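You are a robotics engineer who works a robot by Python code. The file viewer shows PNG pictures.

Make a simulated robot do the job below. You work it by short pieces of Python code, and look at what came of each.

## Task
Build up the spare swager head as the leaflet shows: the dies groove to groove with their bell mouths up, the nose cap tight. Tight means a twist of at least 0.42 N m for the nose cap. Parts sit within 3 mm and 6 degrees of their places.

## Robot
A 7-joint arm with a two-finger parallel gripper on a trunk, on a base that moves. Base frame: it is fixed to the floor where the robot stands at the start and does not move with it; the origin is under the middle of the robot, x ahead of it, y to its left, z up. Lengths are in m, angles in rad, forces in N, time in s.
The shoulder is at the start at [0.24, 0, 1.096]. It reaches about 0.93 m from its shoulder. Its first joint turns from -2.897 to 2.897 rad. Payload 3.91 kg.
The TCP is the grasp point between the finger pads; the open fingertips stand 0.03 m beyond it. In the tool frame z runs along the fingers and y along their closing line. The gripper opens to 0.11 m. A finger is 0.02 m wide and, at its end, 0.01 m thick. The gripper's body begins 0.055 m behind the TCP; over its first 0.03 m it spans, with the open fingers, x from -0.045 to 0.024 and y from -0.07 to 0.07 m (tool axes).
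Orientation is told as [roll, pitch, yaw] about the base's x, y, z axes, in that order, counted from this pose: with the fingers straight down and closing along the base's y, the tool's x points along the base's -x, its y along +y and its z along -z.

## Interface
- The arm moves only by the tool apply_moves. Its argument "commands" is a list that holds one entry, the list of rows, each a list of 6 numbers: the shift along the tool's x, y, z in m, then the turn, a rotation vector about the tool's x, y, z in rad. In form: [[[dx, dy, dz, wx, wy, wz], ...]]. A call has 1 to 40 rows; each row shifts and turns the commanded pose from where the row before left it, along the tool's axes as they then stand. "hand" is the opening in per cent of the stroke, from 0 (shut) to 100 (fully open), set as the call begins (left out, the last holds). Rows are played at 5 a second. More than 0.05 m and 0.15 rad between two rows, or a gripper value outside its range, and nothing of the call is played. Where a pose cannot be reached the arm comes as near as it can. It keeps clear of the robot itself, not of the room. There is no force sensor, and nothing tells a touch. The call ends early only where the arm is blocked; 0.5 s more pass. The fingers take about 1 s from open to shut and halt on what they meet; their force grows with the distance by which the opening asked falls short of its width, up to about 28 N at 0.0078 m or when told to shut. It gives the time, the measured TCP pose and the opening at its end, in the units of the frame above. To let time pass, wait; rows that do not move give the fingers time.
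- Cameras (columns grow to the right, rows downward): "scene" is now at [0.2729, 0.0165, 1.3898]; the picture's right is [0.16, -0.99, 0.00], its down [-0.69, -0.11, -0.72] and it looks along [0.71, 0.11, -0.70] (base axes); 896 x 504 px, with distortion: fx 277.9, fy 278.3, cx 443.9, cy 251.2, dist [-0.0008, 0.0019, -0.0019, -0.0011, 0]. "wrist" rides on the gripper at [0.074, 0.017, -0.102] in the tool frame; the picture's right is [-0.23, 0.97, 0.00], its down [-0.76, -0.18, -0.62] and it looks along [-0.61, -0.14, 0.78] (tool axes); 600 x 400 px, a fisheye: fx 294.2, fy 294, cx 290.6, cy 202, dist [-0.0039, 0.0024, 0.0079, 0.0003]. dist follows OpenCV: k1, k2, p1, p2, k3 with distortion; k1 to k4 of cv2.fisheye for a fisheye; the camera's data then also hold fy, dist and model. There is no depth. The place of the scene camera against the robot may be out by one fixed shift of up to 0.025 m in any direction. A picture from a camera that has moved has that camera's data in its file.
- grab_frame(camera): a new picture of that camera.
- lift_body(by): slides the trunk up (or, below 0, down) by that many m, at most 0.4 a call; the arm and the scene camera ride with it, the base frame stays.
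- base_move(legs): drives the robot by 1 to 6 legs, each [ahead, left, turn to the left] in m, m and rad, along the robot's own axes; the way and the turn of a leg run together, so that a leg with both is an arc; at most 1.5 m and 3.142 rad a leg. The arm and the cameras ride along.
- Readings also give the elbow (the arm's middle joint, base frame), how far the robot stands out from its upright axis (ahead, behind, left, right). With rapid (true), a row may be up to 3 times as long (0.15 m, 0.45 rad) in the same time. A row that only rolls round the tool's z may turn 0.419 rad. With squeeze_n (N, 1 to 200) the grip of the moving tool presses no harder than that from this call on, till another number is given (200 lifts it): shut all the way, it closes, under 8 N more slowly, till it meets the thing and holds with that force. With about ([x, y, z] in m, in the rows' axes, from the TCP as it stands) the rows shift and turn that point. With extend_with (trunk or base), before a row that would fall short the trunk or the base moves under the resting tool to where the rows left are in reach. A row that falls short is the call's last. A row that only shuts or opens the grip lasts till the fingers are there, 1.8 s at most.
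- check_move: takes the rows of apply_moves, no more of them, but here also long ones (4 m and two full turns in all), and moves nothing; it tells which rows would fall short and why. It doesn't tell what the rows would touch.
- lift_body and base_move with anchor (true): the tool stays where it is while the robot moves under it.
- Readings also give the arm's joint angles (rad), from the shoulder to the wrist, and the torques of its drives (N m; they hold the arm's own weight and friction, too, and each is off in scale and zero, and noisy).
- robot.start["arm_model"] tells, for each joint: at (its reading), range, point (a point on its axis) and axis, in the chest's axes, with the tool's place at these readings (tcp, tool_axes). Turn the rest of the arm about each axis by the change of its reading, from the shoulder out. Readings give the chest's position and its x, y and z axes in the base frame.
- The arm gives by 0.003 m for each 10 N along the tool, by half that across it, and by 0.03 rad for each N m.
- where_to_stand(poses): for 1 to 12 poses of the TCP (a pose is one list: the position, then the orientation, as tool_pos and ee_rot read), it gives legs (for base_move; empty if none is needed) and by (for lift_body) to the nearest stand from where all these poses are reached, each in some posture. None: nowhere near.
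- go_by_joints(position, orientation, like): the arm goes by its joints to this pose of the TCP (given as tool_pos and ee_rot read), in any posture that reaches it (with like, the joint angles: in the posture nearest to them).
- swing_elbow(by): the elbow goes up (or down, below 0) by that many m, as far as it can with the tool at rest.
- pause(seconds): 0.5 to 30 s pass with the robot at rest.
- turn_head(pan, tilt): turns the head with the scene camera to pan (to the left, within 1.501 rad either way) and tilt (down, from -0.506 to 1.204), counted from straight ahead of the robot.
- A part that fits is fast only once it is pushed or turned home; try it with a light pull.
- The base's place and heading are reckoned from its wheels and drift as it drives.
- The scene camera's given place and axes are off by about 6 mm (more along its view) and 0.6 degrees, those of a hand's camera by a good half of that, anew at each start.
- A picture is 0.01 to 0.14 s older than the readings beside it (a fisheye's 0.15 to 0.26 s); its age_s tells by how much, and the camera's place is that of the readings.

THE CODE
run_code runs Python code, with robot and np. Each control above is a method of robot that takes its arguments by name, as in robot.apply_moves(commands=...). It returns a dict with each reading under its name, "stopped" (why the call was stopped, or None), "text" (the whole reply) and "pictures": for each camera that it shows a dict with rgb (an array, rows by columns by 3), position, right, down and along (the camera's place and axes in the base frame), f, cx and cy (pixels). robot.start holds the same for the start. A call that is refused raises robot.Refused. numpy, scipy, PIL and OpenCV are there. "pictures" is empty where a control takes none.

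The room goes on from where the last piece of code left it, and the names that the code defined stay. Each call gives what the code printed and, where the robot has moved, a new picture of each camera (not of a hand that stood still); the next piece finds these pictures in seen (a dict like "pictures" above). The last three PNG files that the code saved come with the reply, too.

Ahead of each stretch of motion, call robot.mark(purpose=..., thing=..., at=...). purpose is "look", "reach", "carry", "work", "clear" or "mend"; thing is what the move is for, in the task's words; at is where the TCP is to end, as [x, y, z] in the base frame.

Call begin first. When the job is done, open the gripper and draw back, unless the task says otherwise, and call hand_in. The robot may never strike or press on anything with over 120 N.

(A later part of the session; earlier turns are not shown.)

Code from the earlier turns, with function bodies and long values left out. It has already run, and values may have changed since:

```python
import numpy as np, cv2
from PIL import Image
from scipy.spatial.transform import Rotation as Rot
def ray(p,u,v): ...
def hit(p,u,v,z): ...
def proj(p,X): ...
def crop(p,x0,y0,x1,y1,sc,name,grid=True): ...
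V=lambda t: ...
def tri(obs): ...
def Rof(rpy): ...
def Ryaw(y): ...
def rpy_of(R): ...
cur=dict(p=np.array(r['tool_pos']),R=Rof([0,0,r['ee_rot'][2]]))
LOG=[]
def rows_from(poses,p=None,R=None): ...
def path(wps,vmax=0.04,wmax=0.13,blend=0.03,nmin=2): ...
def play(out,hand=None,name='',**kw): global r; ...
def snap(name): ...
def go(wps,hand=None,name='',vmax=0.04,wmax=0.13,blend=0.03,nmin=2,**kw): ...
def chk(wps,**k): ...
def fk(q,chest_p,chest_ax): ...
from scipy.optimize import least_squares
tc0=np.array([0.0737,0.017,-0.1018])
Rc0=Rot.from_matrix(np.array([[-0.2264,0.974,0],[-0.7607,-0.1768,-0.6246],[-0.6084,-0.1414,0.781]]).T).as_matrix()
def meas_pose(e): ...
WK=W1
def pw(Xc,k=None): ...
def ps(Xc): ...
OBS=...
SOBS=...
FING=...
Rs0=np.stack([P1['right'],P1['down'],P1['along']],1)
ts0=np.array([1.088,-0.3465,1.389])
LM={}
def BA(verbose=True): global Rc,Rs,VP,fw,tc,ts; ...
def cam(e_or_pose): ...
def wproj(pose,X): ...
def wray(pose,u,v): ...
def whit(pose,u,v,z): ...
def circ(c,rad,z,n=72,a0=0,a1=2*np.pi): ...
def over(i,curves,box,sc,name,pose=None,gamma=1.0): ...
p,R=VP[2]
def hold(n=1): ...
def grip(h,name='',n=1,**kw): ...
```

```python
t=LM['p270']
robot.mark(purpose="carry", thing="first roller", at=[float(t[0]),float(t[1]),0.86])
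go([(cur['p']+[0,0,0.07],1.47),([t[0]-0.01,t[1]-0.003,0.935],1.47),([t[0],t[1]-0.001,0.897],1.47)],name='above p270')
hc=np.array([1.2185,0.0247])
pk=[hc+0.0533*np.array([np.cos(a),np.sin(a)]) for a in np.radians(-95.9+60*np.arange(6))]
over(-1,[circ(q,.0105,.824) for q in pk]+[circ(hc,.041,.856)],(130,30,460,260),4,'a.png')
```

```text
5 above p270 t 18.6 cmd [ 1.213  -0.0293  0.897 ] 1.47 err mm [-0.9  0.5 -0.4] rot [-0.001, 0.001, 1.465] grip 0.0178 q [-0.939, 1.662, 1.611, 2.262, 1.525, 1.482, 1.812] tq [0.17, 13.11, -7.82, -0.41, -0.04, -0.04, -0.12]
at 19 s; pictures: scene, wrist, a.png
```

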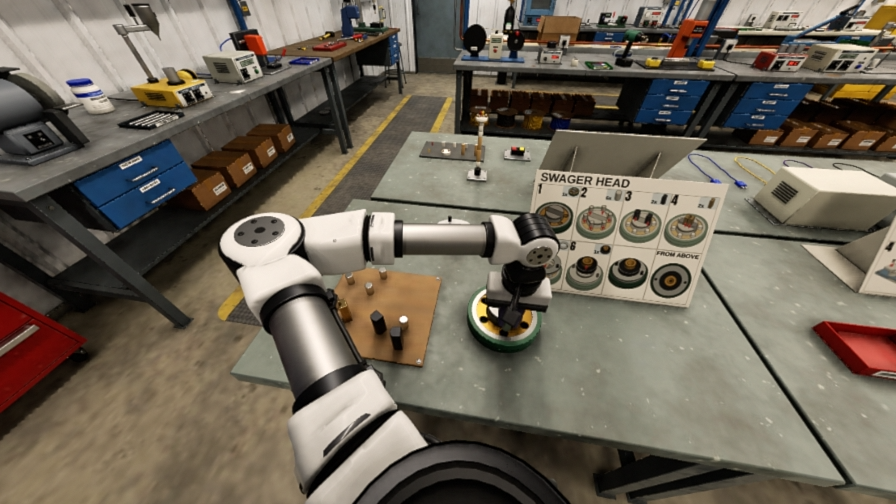

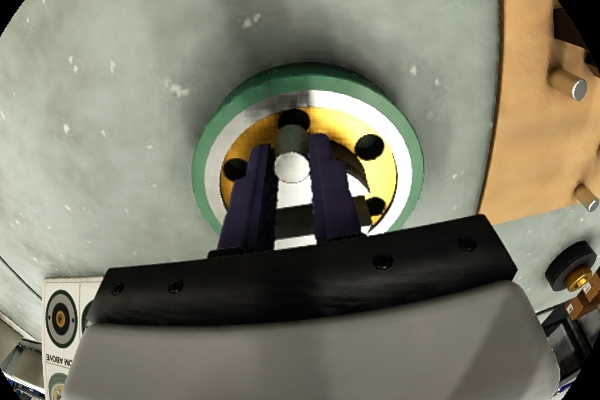

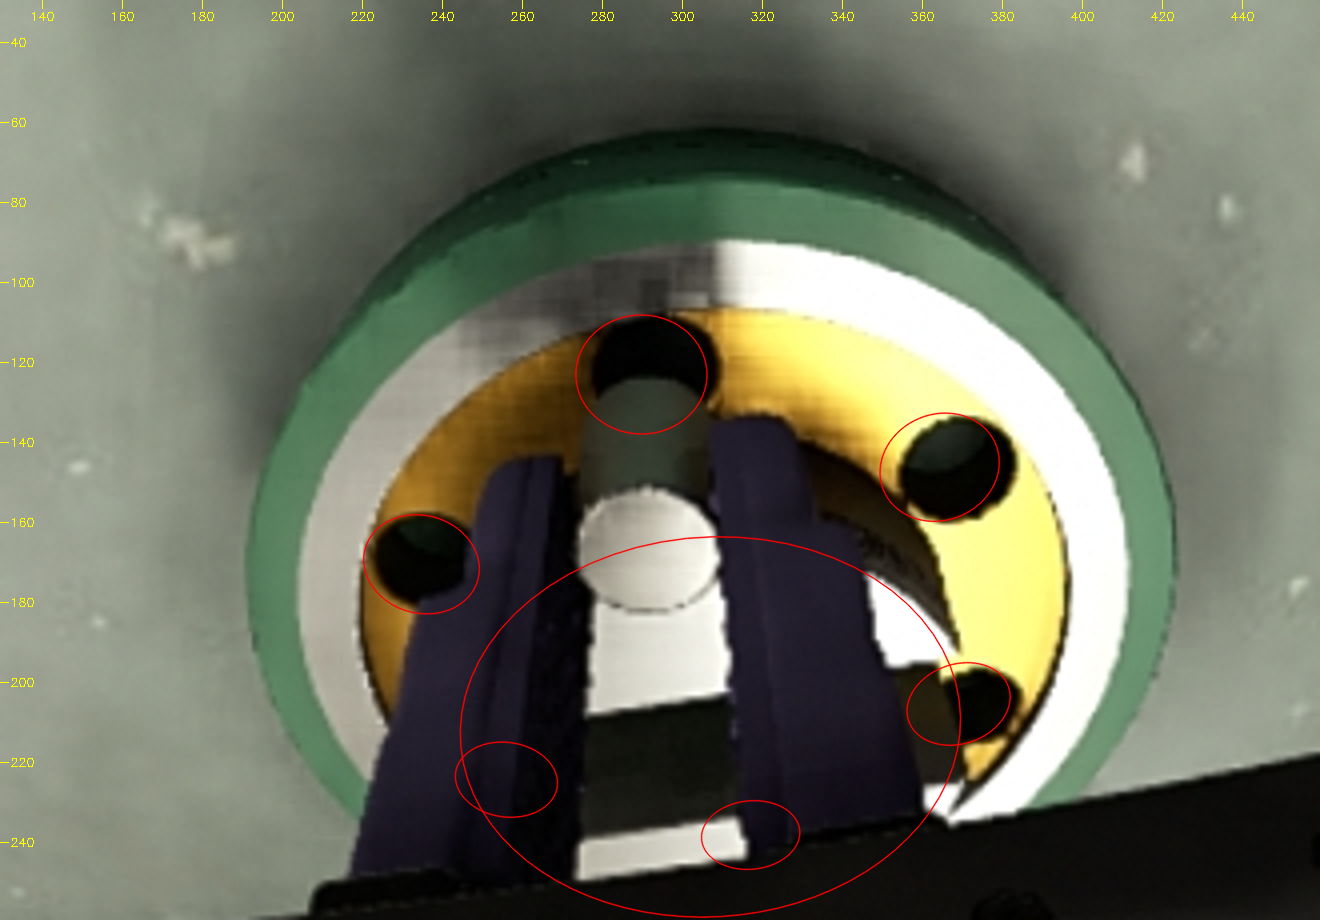

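```python
from scipy.ndimage import map_coordinates, gaussian_filter
def wrays(uv):
    K=np.array([[WK['f'],0,WK['cx']],[0,WK['fy'],WK['cy']],[0,0,1.]])
    x=cv2.fisheye.undistortPoints(np.array(uv,float).reshape(1,-1,2),K,np.array(WK['dist'],float))[0]
    d=np.c_[x,np.ones(len(x))]; return d/np.linalg.norm(d,axis=1,keepdims=True)
def gmask(e,held=None):
    m=np.zeros((400,600),np.uint8); w=e['r']['grip_width']/2
    cv2.fillPoly(m,[np.array([[40,400],[85,320],[100,258],[180,250],[400,220],[485,208],[520,262],[570,400]])],1)
    def box(xs,ys,zs):
        X=np.array([[x,y,z] for x in xs for y in ys for z in zs]); cv2.fillConvexPoly(m,cv2.convexHull(pw((X-tc)@Rc).astype(np.int32)),1)
    for sg in(1,-1):
        box((-.0105,.0105),(sg*(w-.001),sg*(w+.0125)),(.031,0.0)); box((-.0105,.0105),(sg*(w-.001),sg*(w+.018)),(.006,-.06))
    if held is not None: box(*held)
    yy,xx=np.mgrid[:400,:600]; m[np.hypot(xx-291,yy-202)>325]=1
    return cv2.dilate(m,np.ones((3,3),np.uint8))
H=dict(cx=1.2175,cy=0.0247,zt=0.827,Rg=0.0875,Rw=0.076,Ri=0.065,zc=0.824,Rp=0.0533,rp=0.0105,ph=np.radians(-95.9),Rs=0.041,zs=0.856,sw=0.0137,sa=np.radians(-6.3))
def spindle_occ(o,X,H):
    t=np.linspace(0.0005,0.06,60)[:,None,None]; d=(o-X); d/=np.linalg.norm(d,axis=1,keepdims=True); Q=X[None]+t*d[None]
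    rr=np.hypot(Q[...,0]-H['cx'],Q[...,1]-H['cy'])
    return ((rr<H['Rs']+.0015)&(Q[...,2]<H['zs']+.001)).any(0)|((rr>H['Ri']-.0005)&(Q[...,2]<H['zt']-.0005)&(X[None,:,2]<H['zt']-.001)).any(0)
def curves(H):
    c=np.array([H['cx'],H['cy']]); C={}
    C['Rw']=('c',c,H['Rw'],H['zt']); C['Ri']=('c',c,H['Ri'],H['zt'])
    for k in range(6):
        a=H['ph']+k*np.pi/3; C['p%d'%k]=('c',c+H['Rp']*np.array([np.cos(a),np.sin(a)]),H['rp'],H['zc'])
    C['Rs']=('c',c,H['Rs'],H['zs']); n=np.array([-np.sin(H['sa']),np.cos(H['sa'])])
    C['s+']=('l',c+n*H['sw'],n,H['zs']); C['s-']=('l',c-n*H['sw'],n,H['zs'])
    return C
def samp(cv,n=None):
    if cv[0]=='c':
        _,c,R_,z=cv; n=n or int(max(24,R_*1500)); t=np.arange(n)*2*np.pi/n; N=np.stack([np.cos(t),np.sin(t),0*t],1); return np.r_[c,z]+R_*N,N
    _,c,nn,z=cv[:4]; L=cv[4] if len(cv)>4 else .036; t=np.linspace(-L,L,n or 30); return np.r_[c,z]+t[:,None]*np.array([nn[1],-nn[0],0]),np.tile(np.r_[nn,0],(len(t),1))
def find_edges(img,mask,pose,X,N,rng=4,thr=10):
    uv=wproj(pose,X); un=wproj(pose,X+N*1e-4)-uv; T=np.cross(N,[0,0,1.]); ut=wproj(pose,X+T*1e-4)-uv; ut/=np.linalg.norm(ut,axis=1,keepdims=True)
    nn=np.c_[ut[:,1],-ut[:,0]]; scl=np.abs((un*nn).sum(1))/1e-4
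    ss=np.arange(-rng-1,rng+1.01,.25); out=[]
    for i in range(len(X)):
        q=uv[i]+ss[:,None]*nn[i]
        if q.min()<1 or q[:,0].max()>598 or q[:,1].max()>398: continue
        if mask[q[4:-4,1].round().astype(int),q[4:-4,0].round().astype(int)].any(): continue
        pr=sum(np.stack([map_coordinates(img[...,ch],(q+o*ut[i]).T[::-1],order=1) for ch in range(3)],1) for o in(-.7,0,.7))/3
        g=np.linalg.norm(pr[4:]-pr[:-4],axis=1); s2=ss[2:-2]; j=g.argmax()
        if g[j]<thr or j<2 or j>len(g)-3: continue
        lo=max(0,j-4); w=np.clip(g[lo:j+5]-.5*g[j],0,None); out.append((*(uv[i]+nn[i]*(w*s2[lo:j+5]).sum()/w.sum()),scl[i]))
    return np.array(out).reshape(-1,3)
def head_edges(i,pose,H,rng=4,held=None,skip=()):
    e=LOG[i]; img=gaussian_filter(e['w']['rgb'].astype(float),(.5,.5,0)); m=gmask(e,held); o,_=cam(pose); E={}
    for k,cv in curves(H).items():
        if k in skip: continue
        X,N=samp(cv)
        if k[0] in 'Rp' and k!='Rs': ok=~spindle_occ(o,X,H)
        elif k=='Rs':
            n=np.array([-np.sin(H['sa']),np.cos(H['sa'])]); ok=np.abs((X[:,:2]-[H['cx'],H['cy']])@n)>H['sw']+.002
        else: ok=np.ones(len(X),bool)
        if ok.sum()==0: continue
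        ed=find_edges(img,m,pose,X[ok],N[ok],rng,thr=25)
        if len(ed): E[k]=(ed,wrays(ed[:,:2]))
    return E
def edge_res(E,C,o,Cm):
    out=[]
    for k,(ed,d) in E.items():
        cv=C[k]; D=d@Cm.T; X=o[:2]+D[:,:2]*((cv[3]-o[2])/D[:,2])[:,None]
        out.append((np.linalg.norm(X-cv[1],axis=1)-cv[2] if cv[0]=='c' else (X-cv[1])@cv[2])*ed[:,2])
    return np.concatenate(out) if out else np.zeros(0)
HELD_R=((-.012,.012),(-.011,.011),(.019,.052))
def show_head(i,pose,H,E,box,sc,name,extra=[],gamma=1.0):
    over(i,[np.vstack([samp(cv,80)[0],samp(cv,80)[0][:1]]) for cv in curves(H).values()]+extra,box,sc,name,pose=pose,gamma=gamma)
    a=np.array(Image.open(name))
    for ed,_ in E.values():
        for u,v,_ in ed: cv2.circle(a,(int((u-box[0]+.5)*sc),int((v-box[1]+.5)*sc)),1,(0,255,255),-1)
    Image.fromarray(a).save(name)
pose=meas_pose(LOG[5])
for it,rng in enumerate((6,4,2)):
    E=head_edges(5,pose,H,rng,HELD_R)
    keys=['cx','cy','Rw','Ri','zc','Rp','rp','ph','Rs','zs','sw','sa']; x0=np.array([H[k] for k in keys])
    sig=np.array([.01,.01,.005,.005,.001,.003,.002,.05,.002,.002,.002,.03])
    f=lambda x: np.r_[edge_res(E,curves({**H,**dict(zip(keys,x))}),*cam(pose))/.5,(x-x0)/sig]
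    S=least_squares(f,x0,loss='cauchy',x_scale=sig); H.update(zip(keys,S.x)); print({k:round(v,4) for k,v in H.items()},np.median(np.abs(S.fun)))
show_head(5,pose,H,E,(180,60,440,260),5,'a.png')
```

```text
{'cx': np.float64(1.2165), 'cy': np.float64(0.027), 'zt': 0.827, 'Rg': 0.0875, 'Rw': np.float64(0.0775), 'Ri': np.float64(0.0663), 'zc': np.float64(0.8226), 'Rp': np.float64(0.0546), 'rp': np.float64(0.0105), 'ph': np.float64(-1.6854), 'Rs': np.float64(0.041), 'zs': np.float64(0.856), 'sw': np.float64(0.0137), 'sa': np.float64(-0.1185)} 0.29297295680559265
{'cx': np.float64(1.2166), 'cy': np.float64(0.0269), 'zt': 0.827, 'Rg': 0.0875, 'Rw': np.float64(0.0775), 'Ri': np.float64(0.0663), 'zc': np.float64(0.8226), 'Rp': np.float64(0.0545), 'rp': np.float64(0.0105), 'ph': np.float64(-1.6851), 'Rs': np.float64(0.041), 'zs': np.float64(0.856), 'sw': np.float64(0.0137), 'sa': np.float64(-0.1212)} 0.25823231564327587
{'cx': np.float64(1.2165), 'cy': np.float64(0.0269), 'zt': 0.827, 'Rg': 0.0875, 'Rw': np.float64(0.0775), 'Ri': np.float64(0.0663), 'zc': np.float64(0.8226), 'Rp': np.float64(0.0544), 'rp': np.float64(0.0105), 'ph': np.float64(-1.6857), 'Rs': np.float64(0.0414), 'zs': np.float64(0.856), 'sw': np.float64(0.0137), 'sa': np.float64(-0.1229)} 0.24920839157141042
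at 19 s; pictures: a.png
```

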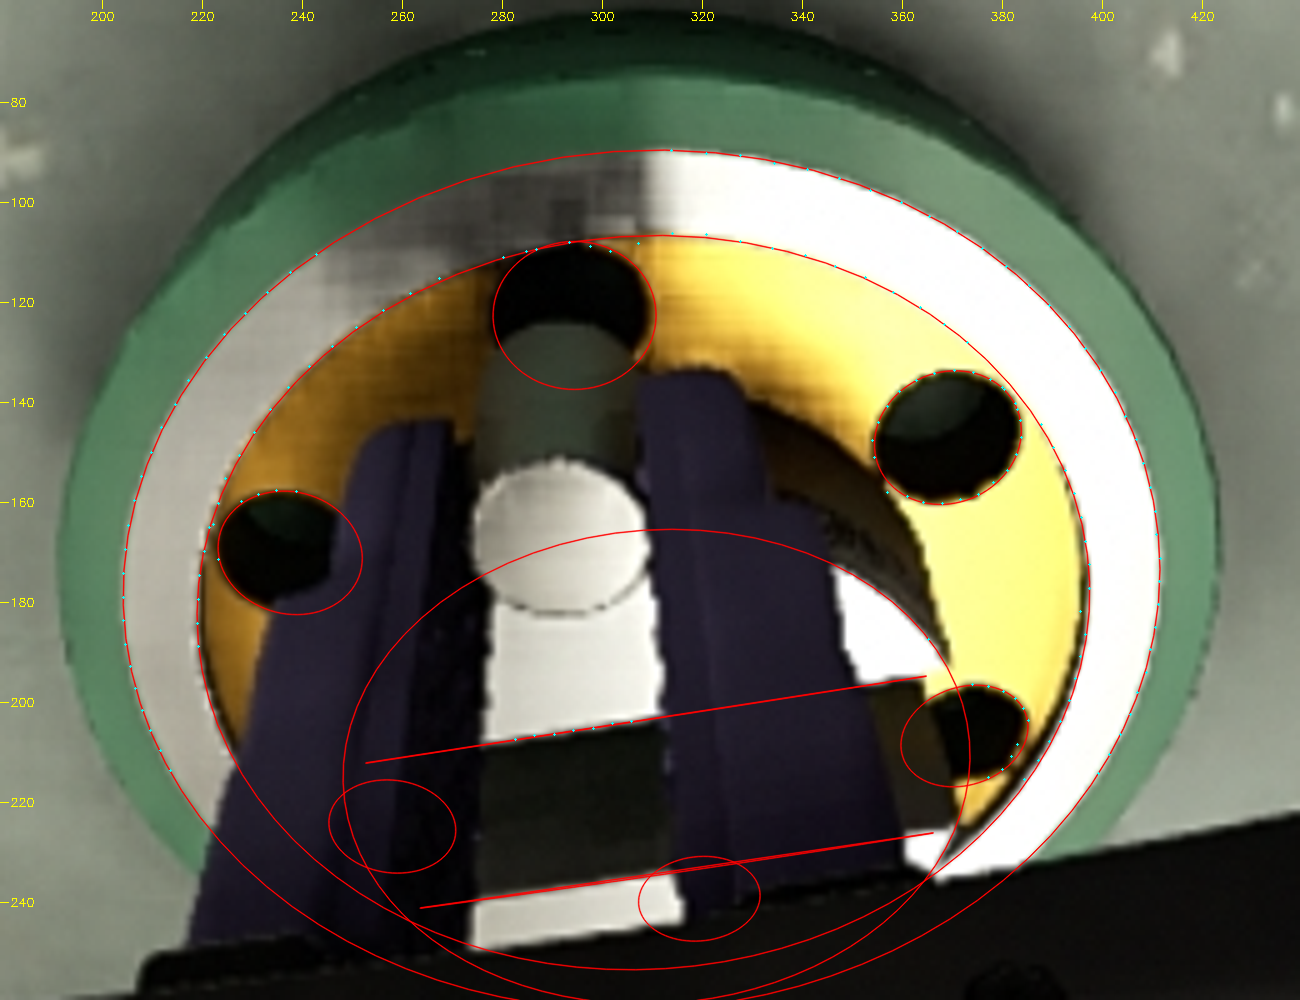

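```python
for k in list(LM):
    if k[0] in 'ps': LM.pop(k)
for v in OBS:
    for k in list(OBS[v]):
        if k[0] in 'ps': OBS[v].pop(k)
HSOBS=dict(p0=(503.5,331),p5=(483.2,317.8),p4=(484.5,298.8),p1=(524.3,323.5))
HV={1:None,2:None,4:None,5:HELD_R}   # views with head edges
HSKIP={}
EDG={}
HK=['cx','cy','zt','Rw','Ri','zc','Rp','rp','ph','Rs','zs','sw','sa']
def BA(verbose=True,rng=3,reuse=False):
    global tc,Rc,ts,Rs,VP,fw
    names=sorted({k for o in OBS.values() for k in o}); views=sorted(set(OBS)|set(HV))
    for n in names:
        if n not in LM:
            v=[v for v in OBS if n in OBS[v]][-1]; LM[n]=hit(LOG[v]['w'],*OBS[v][n],0.85)
    MP={v:meas_pose(LOG[v]) for v in views}
    for v in HV:
        if not(reuse and v in EDG): EDG[v]=head_edges(v,VP.get(v,MP[v]),H,rng,HV[v],HSKIP.get(v,()))
    nh=len(HK); b=14+nh; o=b+6*len(views)
    def unpack(x):
        tc=tc0+x[0:3]; Rc=Rot.from_rotvec(x[3:6]).as_matrix()@Rc0; ts=ts0+x[6:9]; Rs=Rot.from_rotvec(x[9:12]).as_matrix()@Rs0; fw=x[12]
        Rv=Rot.from_rotvec(x[b:o].reshape(-1,6)[:,3:].copy()).as_matrix()
        VP={v:(MP[v][0]+x[b+6*i:b+3+6*i],Rv[i]@MP[v][1]) for i,v in enumerate(views)}
        L={n:x[o+3*i:o+3*i+3] for i,n in enumerate(names)}
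        return tc,Rc,ts,Rs,fw,VP,L,{**H,**dict(zip(HK,map(float,x[14:b])))}
    def res(x,show=False):
        tc,Rc,ts,Rs,fw,VP,L,Hh=unpack(x); C=curves(Hh); out=[x[0:3]/.003,x[3:6]/.005,x[6:9]/.015,x[9:12]/.01,[(fw-.01)/.001,x[13]/.0007]]
        for i,v in enumerate(views):
            out+=[x[b+6*i:b+3+6*i]/.0007,x[b+3+6*i:b+6+6*i]/.0015]; p,R=VP[v]
            if v in OBS:
                ks=list(OBS[v]); X=np.array([L[k] for k in ks]); e=pw(((X-p)@R-tc)@Rc)-np.array([OBS[v][k] for k in ks]); out.append(e.ravel()/.4)
                if show: print(v,'rms',e.std().round(2),{k:ee.round(1).tolist() for k,ee in zip(ks,e) if np.abs(ee).max()>1})
            if v in HV:
                e=edge_res(EDG[v],C,p+R@tc,R@Rc); out.append(e/.7)
                if show: print(v,'edges',len(e),np.median(np.abs(e)).round(2),'dpose',(x[b+6*i:b+6+6*i]*1e3).round(1))
        ks=[k for k in SOBS if k in L]; e=ps((np.array([L[k] for k in ks]+[np.r_[C[k][1],C[k][3]] for k in HSOBS])-ts)@Rs)-np.array([SOBS[k] for k in ks]+list(HSOBS.values())); out.append(e.ravel()/.5)
        if show: print('scene',e.std().round(2))
        X=np.array([[a*fw,b_,.03+x[13]] for (a,b_),_ in FING]); e=pw((X-tc)@Rc)-np.array([u for _,u in FING]); out.append(e.ravel()/.7)
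        for grp in (['r1','r2','r3','r4','r5','r6'],['nr','nl','fl','fr']):
            z=np.array([L[k][2] for k in grp if k in L]); out.append((z-z.mean())/.0002)
        return np.concatenate(out)
    x0=np.r_[tc-tc0,Rot.from_matrix(Rc@Rc0.T).as_rotvec(),ts-ts0,Rot.from_matrix(Rs@Rs0.T).as_rotvec(),fw,0,[H[k] for k in HK],np.zeros(6*len(views)),np.concatenate([LM[n] for n in names])]
    S=least_squares(res,x0,x_scale=1e-3,loss='soft_l1',f_scale=1.5,max_nfev=25); res(S.x,verbose)
    tc,Rc,ts,Rs,fw,VP,L,Hh=unpack(S.x); LM.update(L); H.update(Hh)
    sd=np.sqrt(np.diag(np.linalg.pinv(S.jac.T@S.jac)))
    if verbose:
        print('hand-eye',(S.x[:6]*1e3).round(1),'sd',(sd[:6]*1e3).round(1),'scene',(S.x[6:12]*1e3).round(1),'fw',fw.round(4),S.x[13].round(4))
        print({k:(round(H[k],4),round(float(sd[14+i])*1e3,1)) for i,k in enumerate(HK)})
        for i,n in enumerate(names): print(n,L[n].round(4),(sd[o+3*i:o+3*i+3]*1e3).round(1))
BA(False,6); BA(False,3); BA(True,2)
show_head(1,VP[1],H,EDG[1],(0,30,150,200),7,'a.png')
over(5,[circ(LM[k],.009,LM[k][2]) for k in ['r1','r3','r6']],(520,50,600,220),6,'b.png',pose=VP[5])
def toolcirc(pose,c,rad,z): return pose[0]+circ(c,rad,z)@pose[1].T
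over(5,[toolcirc(VP[5],(-.0006,0),.0095,.021),toolcirc(VP[5],(-.0006,0),.0095,.051)],(255,100,330,195),12,'c.png',pose=VP[5],gamma=.7)
```

```text
0 rms 0.11 {}
1 rms 0.14 {}
1 edges 338 0.15 dpose [-1.5 -1.8 -0.3  0.1  1.  -1.4]
2 rms 0.12 {}
2 edges 115 0.17 dpose [ 0.5  1.2  0.6  0.5 -1.2  1.1]
4 edges 83 0.66 dpose [ 6.4 -3.7  0.7 -1.4 -0.8 -0.9]
5 edges 156 0.18 dpose [ 0.3  0.6 -1.4 -0.  -0.3  0.6]
scene 0.17
hand-eye [-0.4 -0.6  0.   6.3 -1.3 -9.1] sd [0.4 0.4 0.8 1.7 1.6 2.6] scene [  3.8  -5.6 -12.9   1.5  -6.1   4.9] fw 0.0096 -0.0
{'cx': (1.2164, 0.8), 'cy': (0.024, 0.8), 'zt': (0.8305, 1.2), 'Rw': (0.0752, 0.3), 'Ri': (0.0644, 0.2), 'zc': (0.8261, 1.2), 'Rp': (0.0534, 0.2), 'rp': (0.01, 0.1), 'ph': (-1.6828, 3.3), 'Rs': (0.0405, 0.2), 'zs': (0.8587, 1.2), 'sw': (0.0134, 0.1), 'sa': (-0.116, 5.2)}
fl [0.8018 0.167  0.803 ] [1.6 2.  2.1]
nl [ 0.7763 -0.0645  0.803 ] [1.4 1.3 2.1]
nr [ 1.028  -0.0929  0.803 ] [1.1 1.  2.1]
r1 [ 0.9852 -0.0109  0.8333] [0.7 0.8 1.4]
r2 [0.973  0.1006 0.8333] [0.7 1.1 1.4]
r3 [0.8822 0.0834 0.8333] [0.8 1.1 1.4]
r4 [0.823  0.1135 0.8333] [1.1 1.3 1.4]
r5 [0.8085 0.041  0.8333] [1.1 1.2 1.4]
r6 [0.9063 0.1371 0.8333] [0.8 1.4 1.4]
at 19 s; pictures: a.png, b.png, c.png
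```

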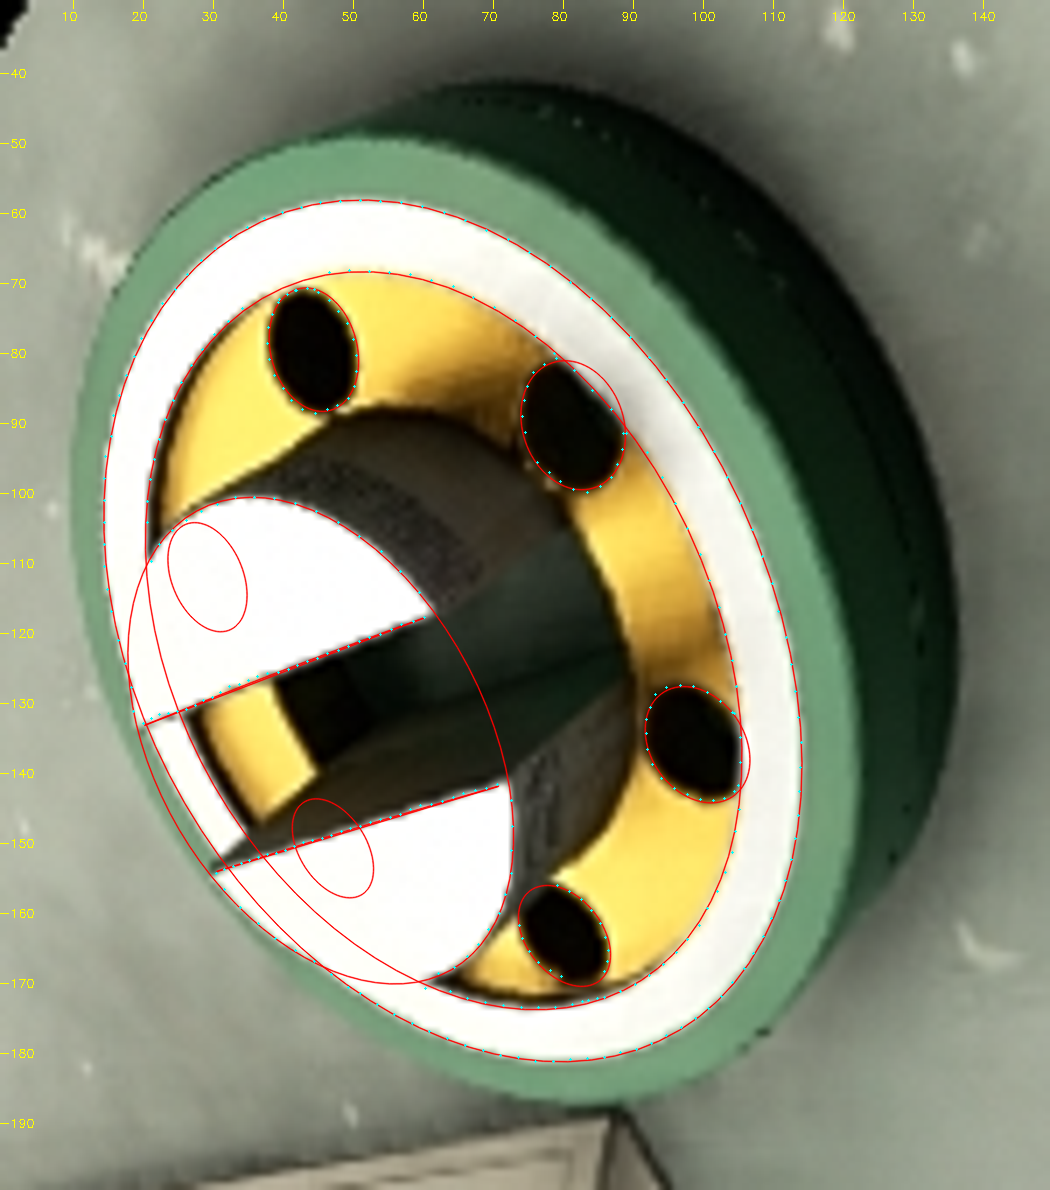

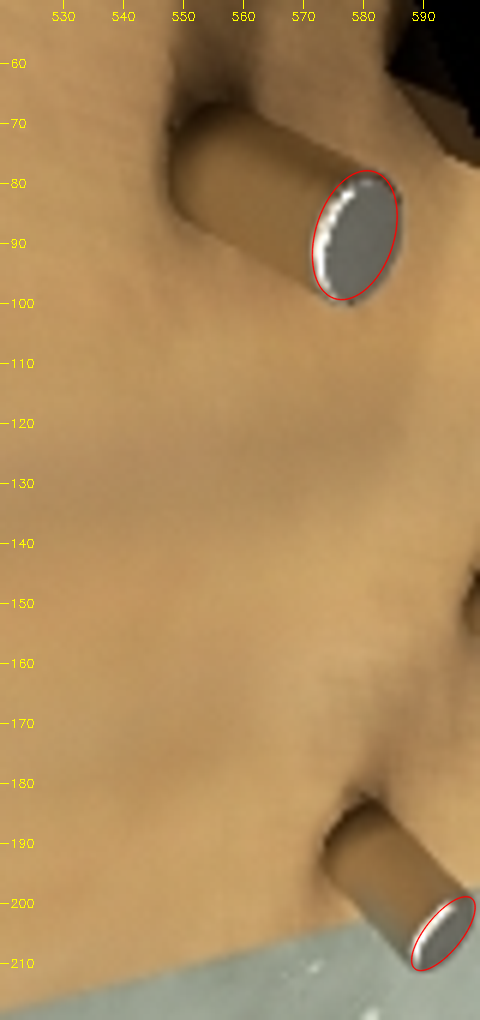

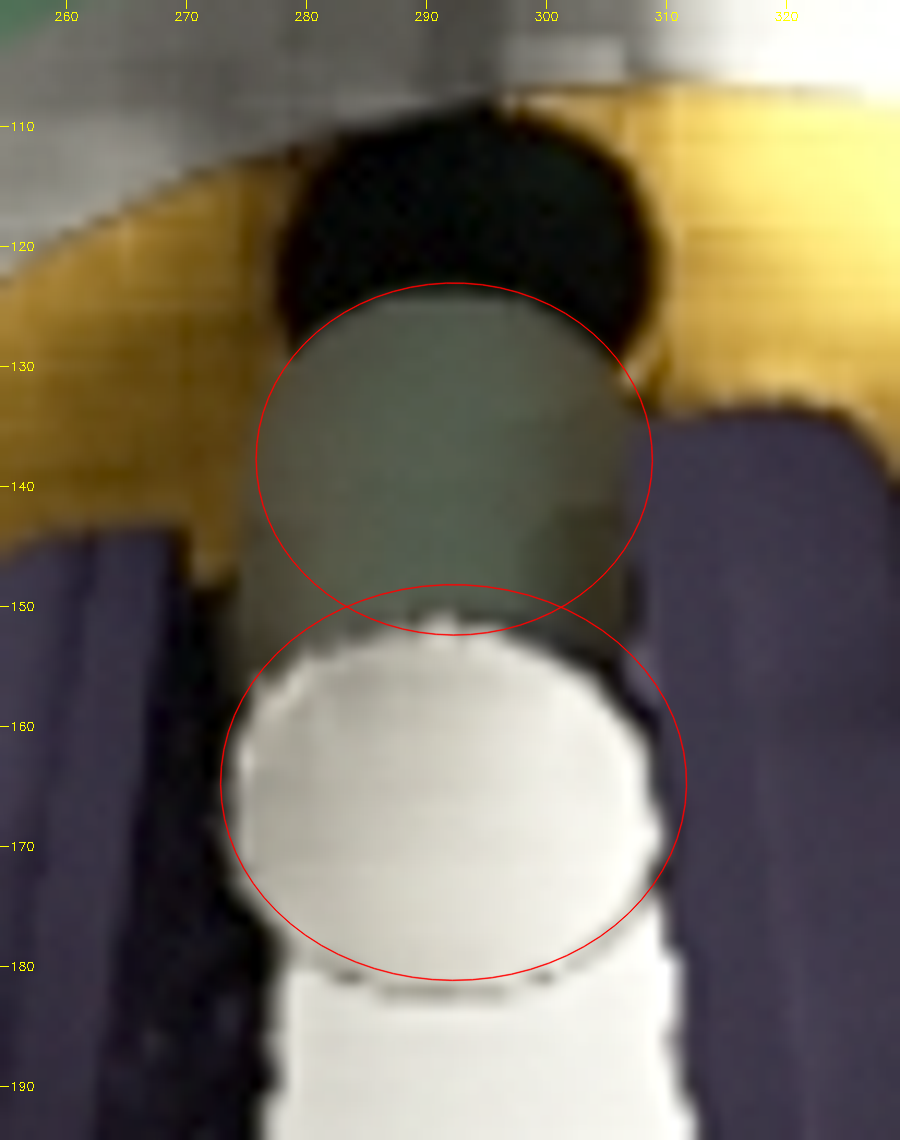

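```python
HV.pop(4); VP.pop(4); OBS[5]=dict(r1=(579.3,88.9),r3=(593.2,205))
BA(False,3); BA(True,2)
I3=(np.zeros(3),np.eye(3))
def fit_roller(i,x0=(-.001,0),zt=0.0205,show=None):
    """held roller in the tool frame: top face centre and the foot's near rim"""
    img=gaussian_filter(LOG[i]['w']['rgb'].astype(float),(.5,.5,0)); m=np.zeros((400,600),np.uint8); c=np.array(x0,float); cb=c.copy(); rt=.0087
    for rng in (4,2):
        X,N=samp(('c',c,rt,zt),60); ed=find_edges(img,m,I3,X,N,rng,15); E={'t':(ed,wrays(ed[:,:2]))}
        S=least_squares(lambda x:np.r_[edge_res(E,{'t':('c',x[:2],x[2],zt)},tc,Rc)/.5,(x[2]-.0087)/.0002],np.r_[c,rt],loss='cauchy',x_scale=1e-3); c=S.x[:2]; rt=S.x[2]
    cb=c.copy()
    for rng in (3,2):
        X,N=samp(('c',cb,.0095,zt+.029),90); ok=N@np.array([.97,.22,0])>.35; ed2=find_edges(img,m,I3,X[ok],N[ok],rng,8); E2={'b':(ed2,wrays(ed2[:,:2]))}
        if len(ed2)<5: break
        S=least_squares(lambda x:np.r_[edge_res(E2,{'b':('c',x,.0095,zt+.029)},tc,Rc)/.5,(x-c)/.001],cb,loss='cauchy',x_scale=1e-3); cb=S.x
    print('roller top',(c*1e3).round(2),'r',round(rt*1e3,2),'foot',(cb*1e3).round(2),len(ed2))
    return c,cb
def pocket(k): return np.r_[curves(H)['p%d'%k][1],H['zc']]
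c,cb=fit_roller(5)
p,R=VP[5]; foot=p+R@np.r_[cb,.0505]; print('foot',foot.round(4),'pocket',pocket(0).round(4),((pocket(0)-foot)*1e3).round(2), rpy_of(R).round(4))
over(5,[toolcirc(VP[5],c,.0087,.0205),toolcirc(VP[5],cb,.0095,.0495),circ(pocket(0),H['rp'],H['zc'])],(255,100,330,195),12,'c.png',pose=VP[5],gamma=.7)
```

```text
0 rms 0.12 {}
1 rms 0.21 {}
1 edges 338 0.12 dpose [-0.6 -2.7 -0.  -0.4  0.6 -2.3]
2 rms 0.14 {}
2 edges 114 0.19 dpose [ 1.4  0.4  1.4  0.2 -1.5 -0.2]
5 rms 24.41 {'r3': [26.3, -41.9]}
5 edges 157 0.19 dpose [ 0.3  0.1 -1.1  0.1 -0.2  3.3]
scene 0.17
hand-eye [-0.2 -0.9  0.1  5.  -3.1 -9.6] sd [0.4 0.4 0.8 1.7 1.7 2.4] scene [  3.9  -5.3 -14.1   2.2  -5.9   4.3] fw 0.0096 -0.0
{'cx': (1.216, 0.8), 'cy': (0.023, 0.7), 'zt': (0.8317, 1.2), 'Rw': (0.0749, 0.2), 'Ri': (0.0641, 0.2), 'zc': (0.8273, 1.2), 'Rp': (0.0529, 0.2), 'rp': (0.0099, 0.1), 'ph': (-1.6829, 3.2), 'Rs': (0.0403, 0.2), 'zs': (0.8598, 1.2), 'sw': (0.0134, 0.1), 'sa': (-0.1158, 5.1)}
fl [0.8032 0.1659 0.8045] [1.6 1.7 2. ]
nl [ 0.7778 -0.065   0.8045] [1.2 1.2 2. ]
nr [ 1.0283 -0.0934  0.8045] [1. 1. 2.]
r1 [ 0.9857 -0.012   0.8348] [0.6 0.7 1.2]
r2 [0.9738 0.0994 0.8347] [0.7 0.8 1.3]
r3 [0.8834 0.0825 0.8347] [0.8 0.9 1.3]
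r4 [0.8243 0.1124 0.8348] [1.  1.  1.3]
r5 [0.8099 0.0401 0.8347] [0.9 1.  1.3]
r6 [0.9074 0.1359 0.8347] [0.8 1.  1.3]
roller top [-1.83 -0.91] r 8.98 foot [-0.47 -0.16] 33
foot [ 1.2119 -0.0279  0.8454] pocket [ 1.2101 -0.0296  0.8273] [ -1.87  -1.74 -18.04] [-1.0000e-03  1.1000e-03  1.4693e+00]
at 19 s; pictures: c.png
```

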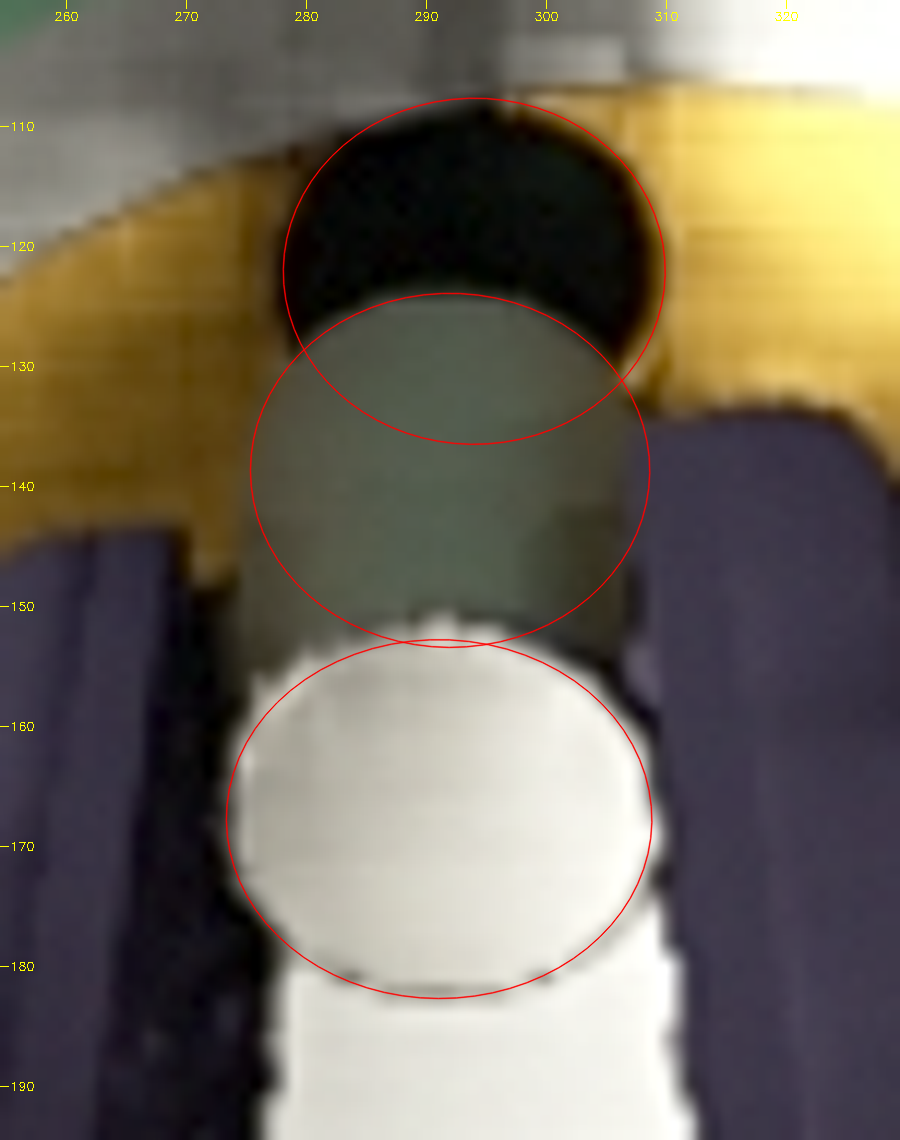

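```python
OBS[5]=dict(r1=(579.3,88.9),r6=(593.2,205))
BA(False,3); BA(True,2)
def fit_cyl(i,c,zt,R_=.0093,h=.03,pose=None):
    pose=pose or VP[i]; img=gaussian_filter(LOG[i]['w']['rgb'].astype(float),(.5,.5,0)); m=gmask(LOG[i]); o,Cm=cam(pose); c=np.array(c[:2])
    d=c-o[:2]; D=np.linalg.norm(d); a0=np.arctan2(d[1],d[0]); res=[]
    for sg in(1,-1):
        a=a0+sg*(np.pi/2+np.arcsin(R_/D)); n=np.array([np.cos(a),np.sin(a),0]); zz=np.linspace(zt-h+.003,zt-.003,16); X=np.c_[np.tile(c+R_*n[:2],(16,1)),zz]
        uv=wproj(pose,X); un=(wproj(pose,X+n*1e-3)-uv); ss=np.linspace(-2.5,2.5,51)
        pr=np.mean([np.stack([map_coordinates(img[...,ch],(uv[j]+ss[:,None]*un[j]).T[::-1],order=1) for ch in range(3)],1) for j in range(16)],0)
        g=np.linalg.norm(pr[4:]-pr[:-4],axis=1); w=np.clip(g-.5*g.max(),0,None); res.append(R_*1e3+(w*ss[2:-2]).sum()/w.sum())
    # foot
    n=-np.r_[d/D,0]; X=np.r_[c+np.mean(res)*1e-3*n[:2],zt-h]; hs=np.linspace(-.005,.005,101); uv=wproj(pose,X+hs[:,None]*np.array([0,0,-1.]))
    pr=np.stack([map_coordinates(img[...,ch],uv.T[::-1],order=1) for ch in range(3)],1); g=np.linalg.norm(pr[6:]-pr[:-6],axis=1)
    return np.round(res,2),round(np.mean(res),2),round((h+hs[3:-3][g.argmax()])*1e3,1)
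for i,k in [(2,'r2'),(2,'r3'),(2,'r4'),(2,'r6'),(5,'r1'),(1,'r2'),(1,'r3'),(1,'r4')]: print(i,k,fit_cyl(i,LM[k],LM[k][2]))
```

```text
0 rms 0.13 {}
1 rms 0.15 {}
1 edges 338 0.13 dpose [-0.6 -2.8 -0.  -0.4  0.6 -1.7]
2 rms 0.11 {}
2 edges 114 0.19 dpose [ 1.3  0.4  1.4  0.1 -1.3  0.6]
5 rms 0.11 {}
5 edges 157 0.17 dpose [ 0.3  0.2 -1.   0.2 -0.3  0.6]
scene 0.17
hand-eye [-0.2 -0.8  0.1  5.5 -3.3 -9.3] sd [0.4 0.4 0.8 1.7 1.6 2.4] scene [  4.   -5.  -13.6   1.5  -6.    4.5] fw 0.0096 -0.0
{'cx': (1.2162, 0.8), 'cy': (0.0231, 0.7), 'zt': (0.8316, 1.2), 'Rw': (0.0749, 0.2), 'Ri': (0.0642, 0.2), 'zc': (0.8272, 1.2), 'Rp': (0.0529, 0.2), 'rp': (0.0099, 0.1), 'ph': (-1.6842, 3.1), 'Rs': (0.0403, 0.2), 'zs': (0.8597, 1.2), 'sw': (0.0134, 0.1), 'sa': (-0.1157, 5.1)}
fl [0.8032 0.1656 0.8046] [1.6 1.7 2. ]
nl [ 0.7779 -0.065   0.8046] [1.2 1.2 2. ]
nr [ 1.0284 -0.0934  0.8046] [1. 1. 2.]
r1 [ 0.9858 -0.0117  0.8348] [0.6 0.7 1.2]
r2 [0.9737 0.0993 0.8348] [0.7 0.8 1.2]
r3 [0.8834 0.0822 0.8348] [0.8 0.9 1.2]
r4 [0.8244 0.1122 0.8349] [1.  1.  1.2]
r5 [0.81   0.04   0.8348] [0.9 0.9 1.2]
r6 [0.9074 0.1357 0.8348] [0.8 1.  1.2]
2 r2 (array([7.85, 8.9 ]), np.float64(8.37), np.float64(33.6))
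2 r3 (array([9.55, 9.21]), np.float64(9.38), np.float64(31.8))
2 r4 (array([9.36, 9.63]), np.float64(9.49), np.float64(32.4))
2 r6 (array([9.77, 9.09]), np.float64(9.43), np.float64(29.5))
5 r1 (array([9.07, 9.94]), np.float64(9.51), np.float64(30.3))
1 r2 (array([7.81, 7.98]), np.float64(7.89), np.float64(34.1))
1 r3 (array([7.75, 7.82]), np.float64(7.78), np.float64(34.0))
1 r4 (array([9.74, 9.1 ]), np.float64(9.42), np.float64(29.5))
at 19 s; pictures: none, as the robot has not moved
```

```python
ims=[]
for i in (3,4,5):
    pose=I3
    over(i,[toolcirc(I3,(-.0012,-.0004),.0086,.0204),toolcirc(I3,(-.0012,-.0004),.0094,.0496)],(265,110,320,195),9,'t.png',pose=I3,gamma=.7); ims.append(np.array(Image.open('t.png')))
Image.fromarray(np.hstack(ims)).save('a.png')
p,R=VP[2]; print(R.T@(LM['r2']-p)-np.array([0.0043,0.0006,-0.0015]))
```

```text
[-0.00020115  0.00023646  0.02044386]
at 19 s; pictures: t.png, a.png
```

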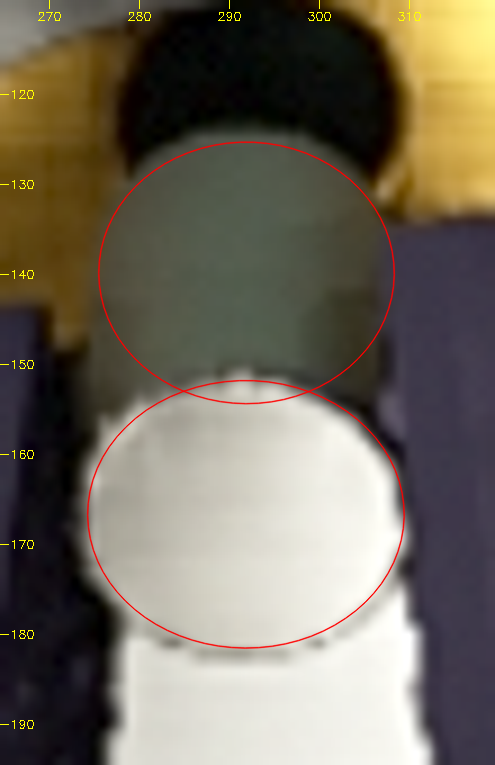

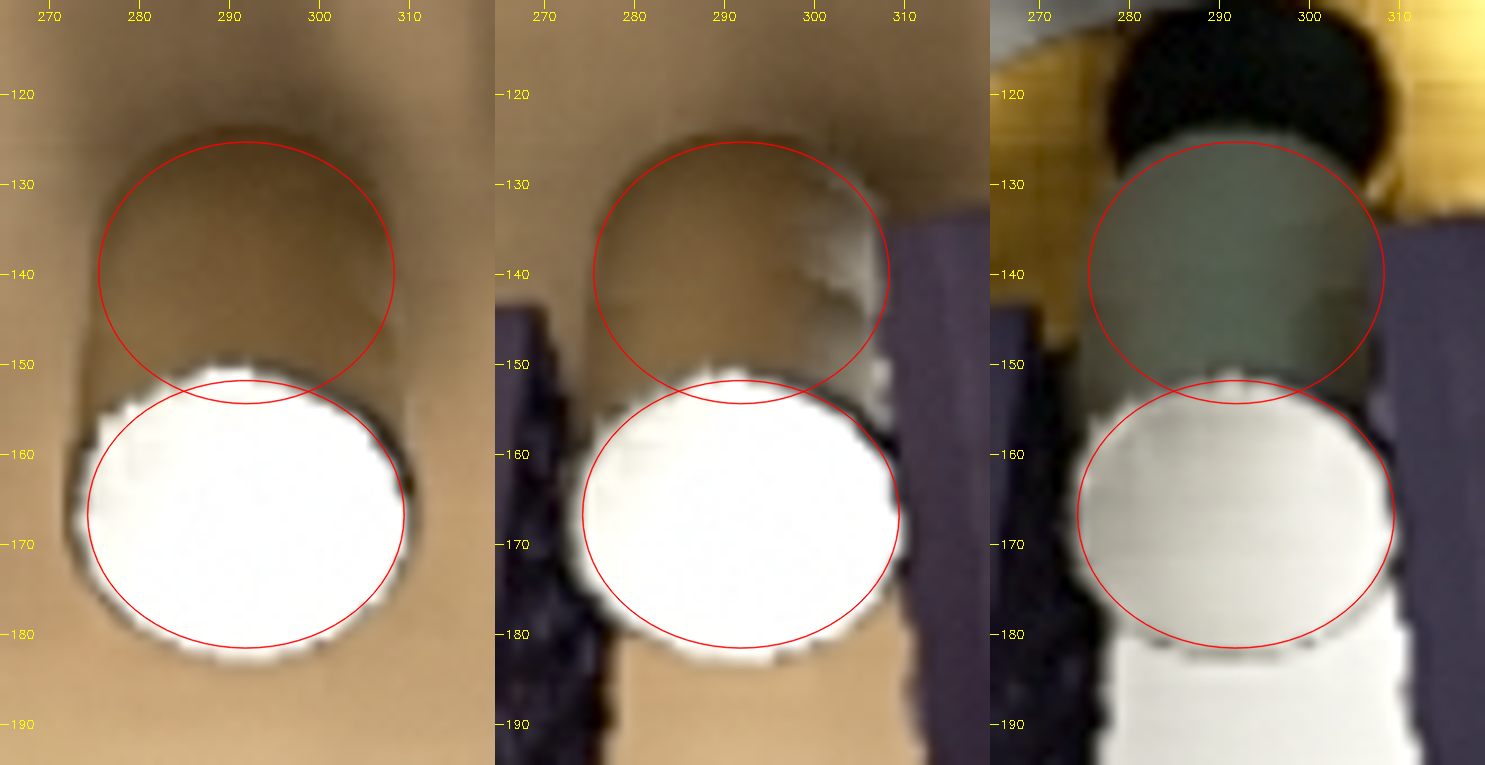

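```python
def locate(i,held=None,skip=(),keys=(),verbose=True,pose=None):
    """pose of the tool against the head model from one wrist picture"""
    p0,R0_=pose or meas_pose(LOG[i]); x=np.zeros(6+len(keys)); h0=np.array([H[k] for k in keys])
    for rng in (5,3,2):
        Hh={**H,**dict(zip(keys,h0+x[6:]))}
        E=head_edges(i,(p0+x[:3],Rot.from_rotvec(x[3:6]).as_matrix()@R0_),Hh,rng,held,skip)
        def f(x):
            ps_=(p0+x[:3],Rot.from_rotvec(x[3:6]).as_matrix()@R0_)
            return np.r_[edge_res(E,curves({**H,**dict(zip(keys,h0+x[6:]))}),*cam(ps_))/.6,x[:3]/.002,x[3:6]/.002,x[6:]/.05]
        S=least_squares(f,x,loss='soft_l1',x_scale=1e-3); x=S.x
    pose=(p0+x[:3],Rot.from_rotvec(x[3:6]).as_matrix()@R0_)
    if verbose: print('locate',i,'d',(x*1e3).round(1),'n',{k:len(v[0]) for k,v in E.items()},'med',np.median(np.abs(S.fun[:-6]*.6)).round(2),'true-cmd',((pose[0]-LOG[i]['p'])*1e3).round(1),rpy_of(pose[1]).round(4))
    return pose,E,x[6:]
FT=np.array([-.0007,-.0004,.0505])
p,R=VP[5]; d=pocket(0)-(p+R@FT); print(d)
go([(cur['p']+d+[0,0,0.003],1.47)],name='over p0',vmax=0.02)
pose,E,_=locate(len(LOG)-1,HELD_R); d=pocket(0)-(pose[0]+pose[1]@FT); print('to pocket',(d*1e3).round(2))
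show_head(-1,pose,H,E,(200,80,420,230),6,'a.png',gamma=.7)
```

```text
[-0.00203399 -0.00187186 -0.01817108]
6 over p0 t 19.6 cmd [ 1.211  -0.0312  0.8818] 1.47 err mm [-1.4  0.8  0.3] rot [-0.001, 0.003, 1.465] grip 0.0178 q [-0.942, 1.644, 1.648, 2.269, 1.562, 1.463, 1.808] tq [-0.49, 13.04, -7.41, 0.59, 0.01, -0.02, -0.01]
locate 6 d [2.2 0.9 0.1 0.3 0.1 0.4] n {'Rw': 55, 'Ri': 38, 'p1': 2, 'p4': 6, 'p5': 23, 'Rs': 1, 's-': 7} med 0.14 true-cmd [0.4 1.3 0. ] [-0.0017  0.0018  1.4665]
to pocket [-1.71 -0.15 -4.14]
at 20 s; pictures: scene, wrist, a.png
```

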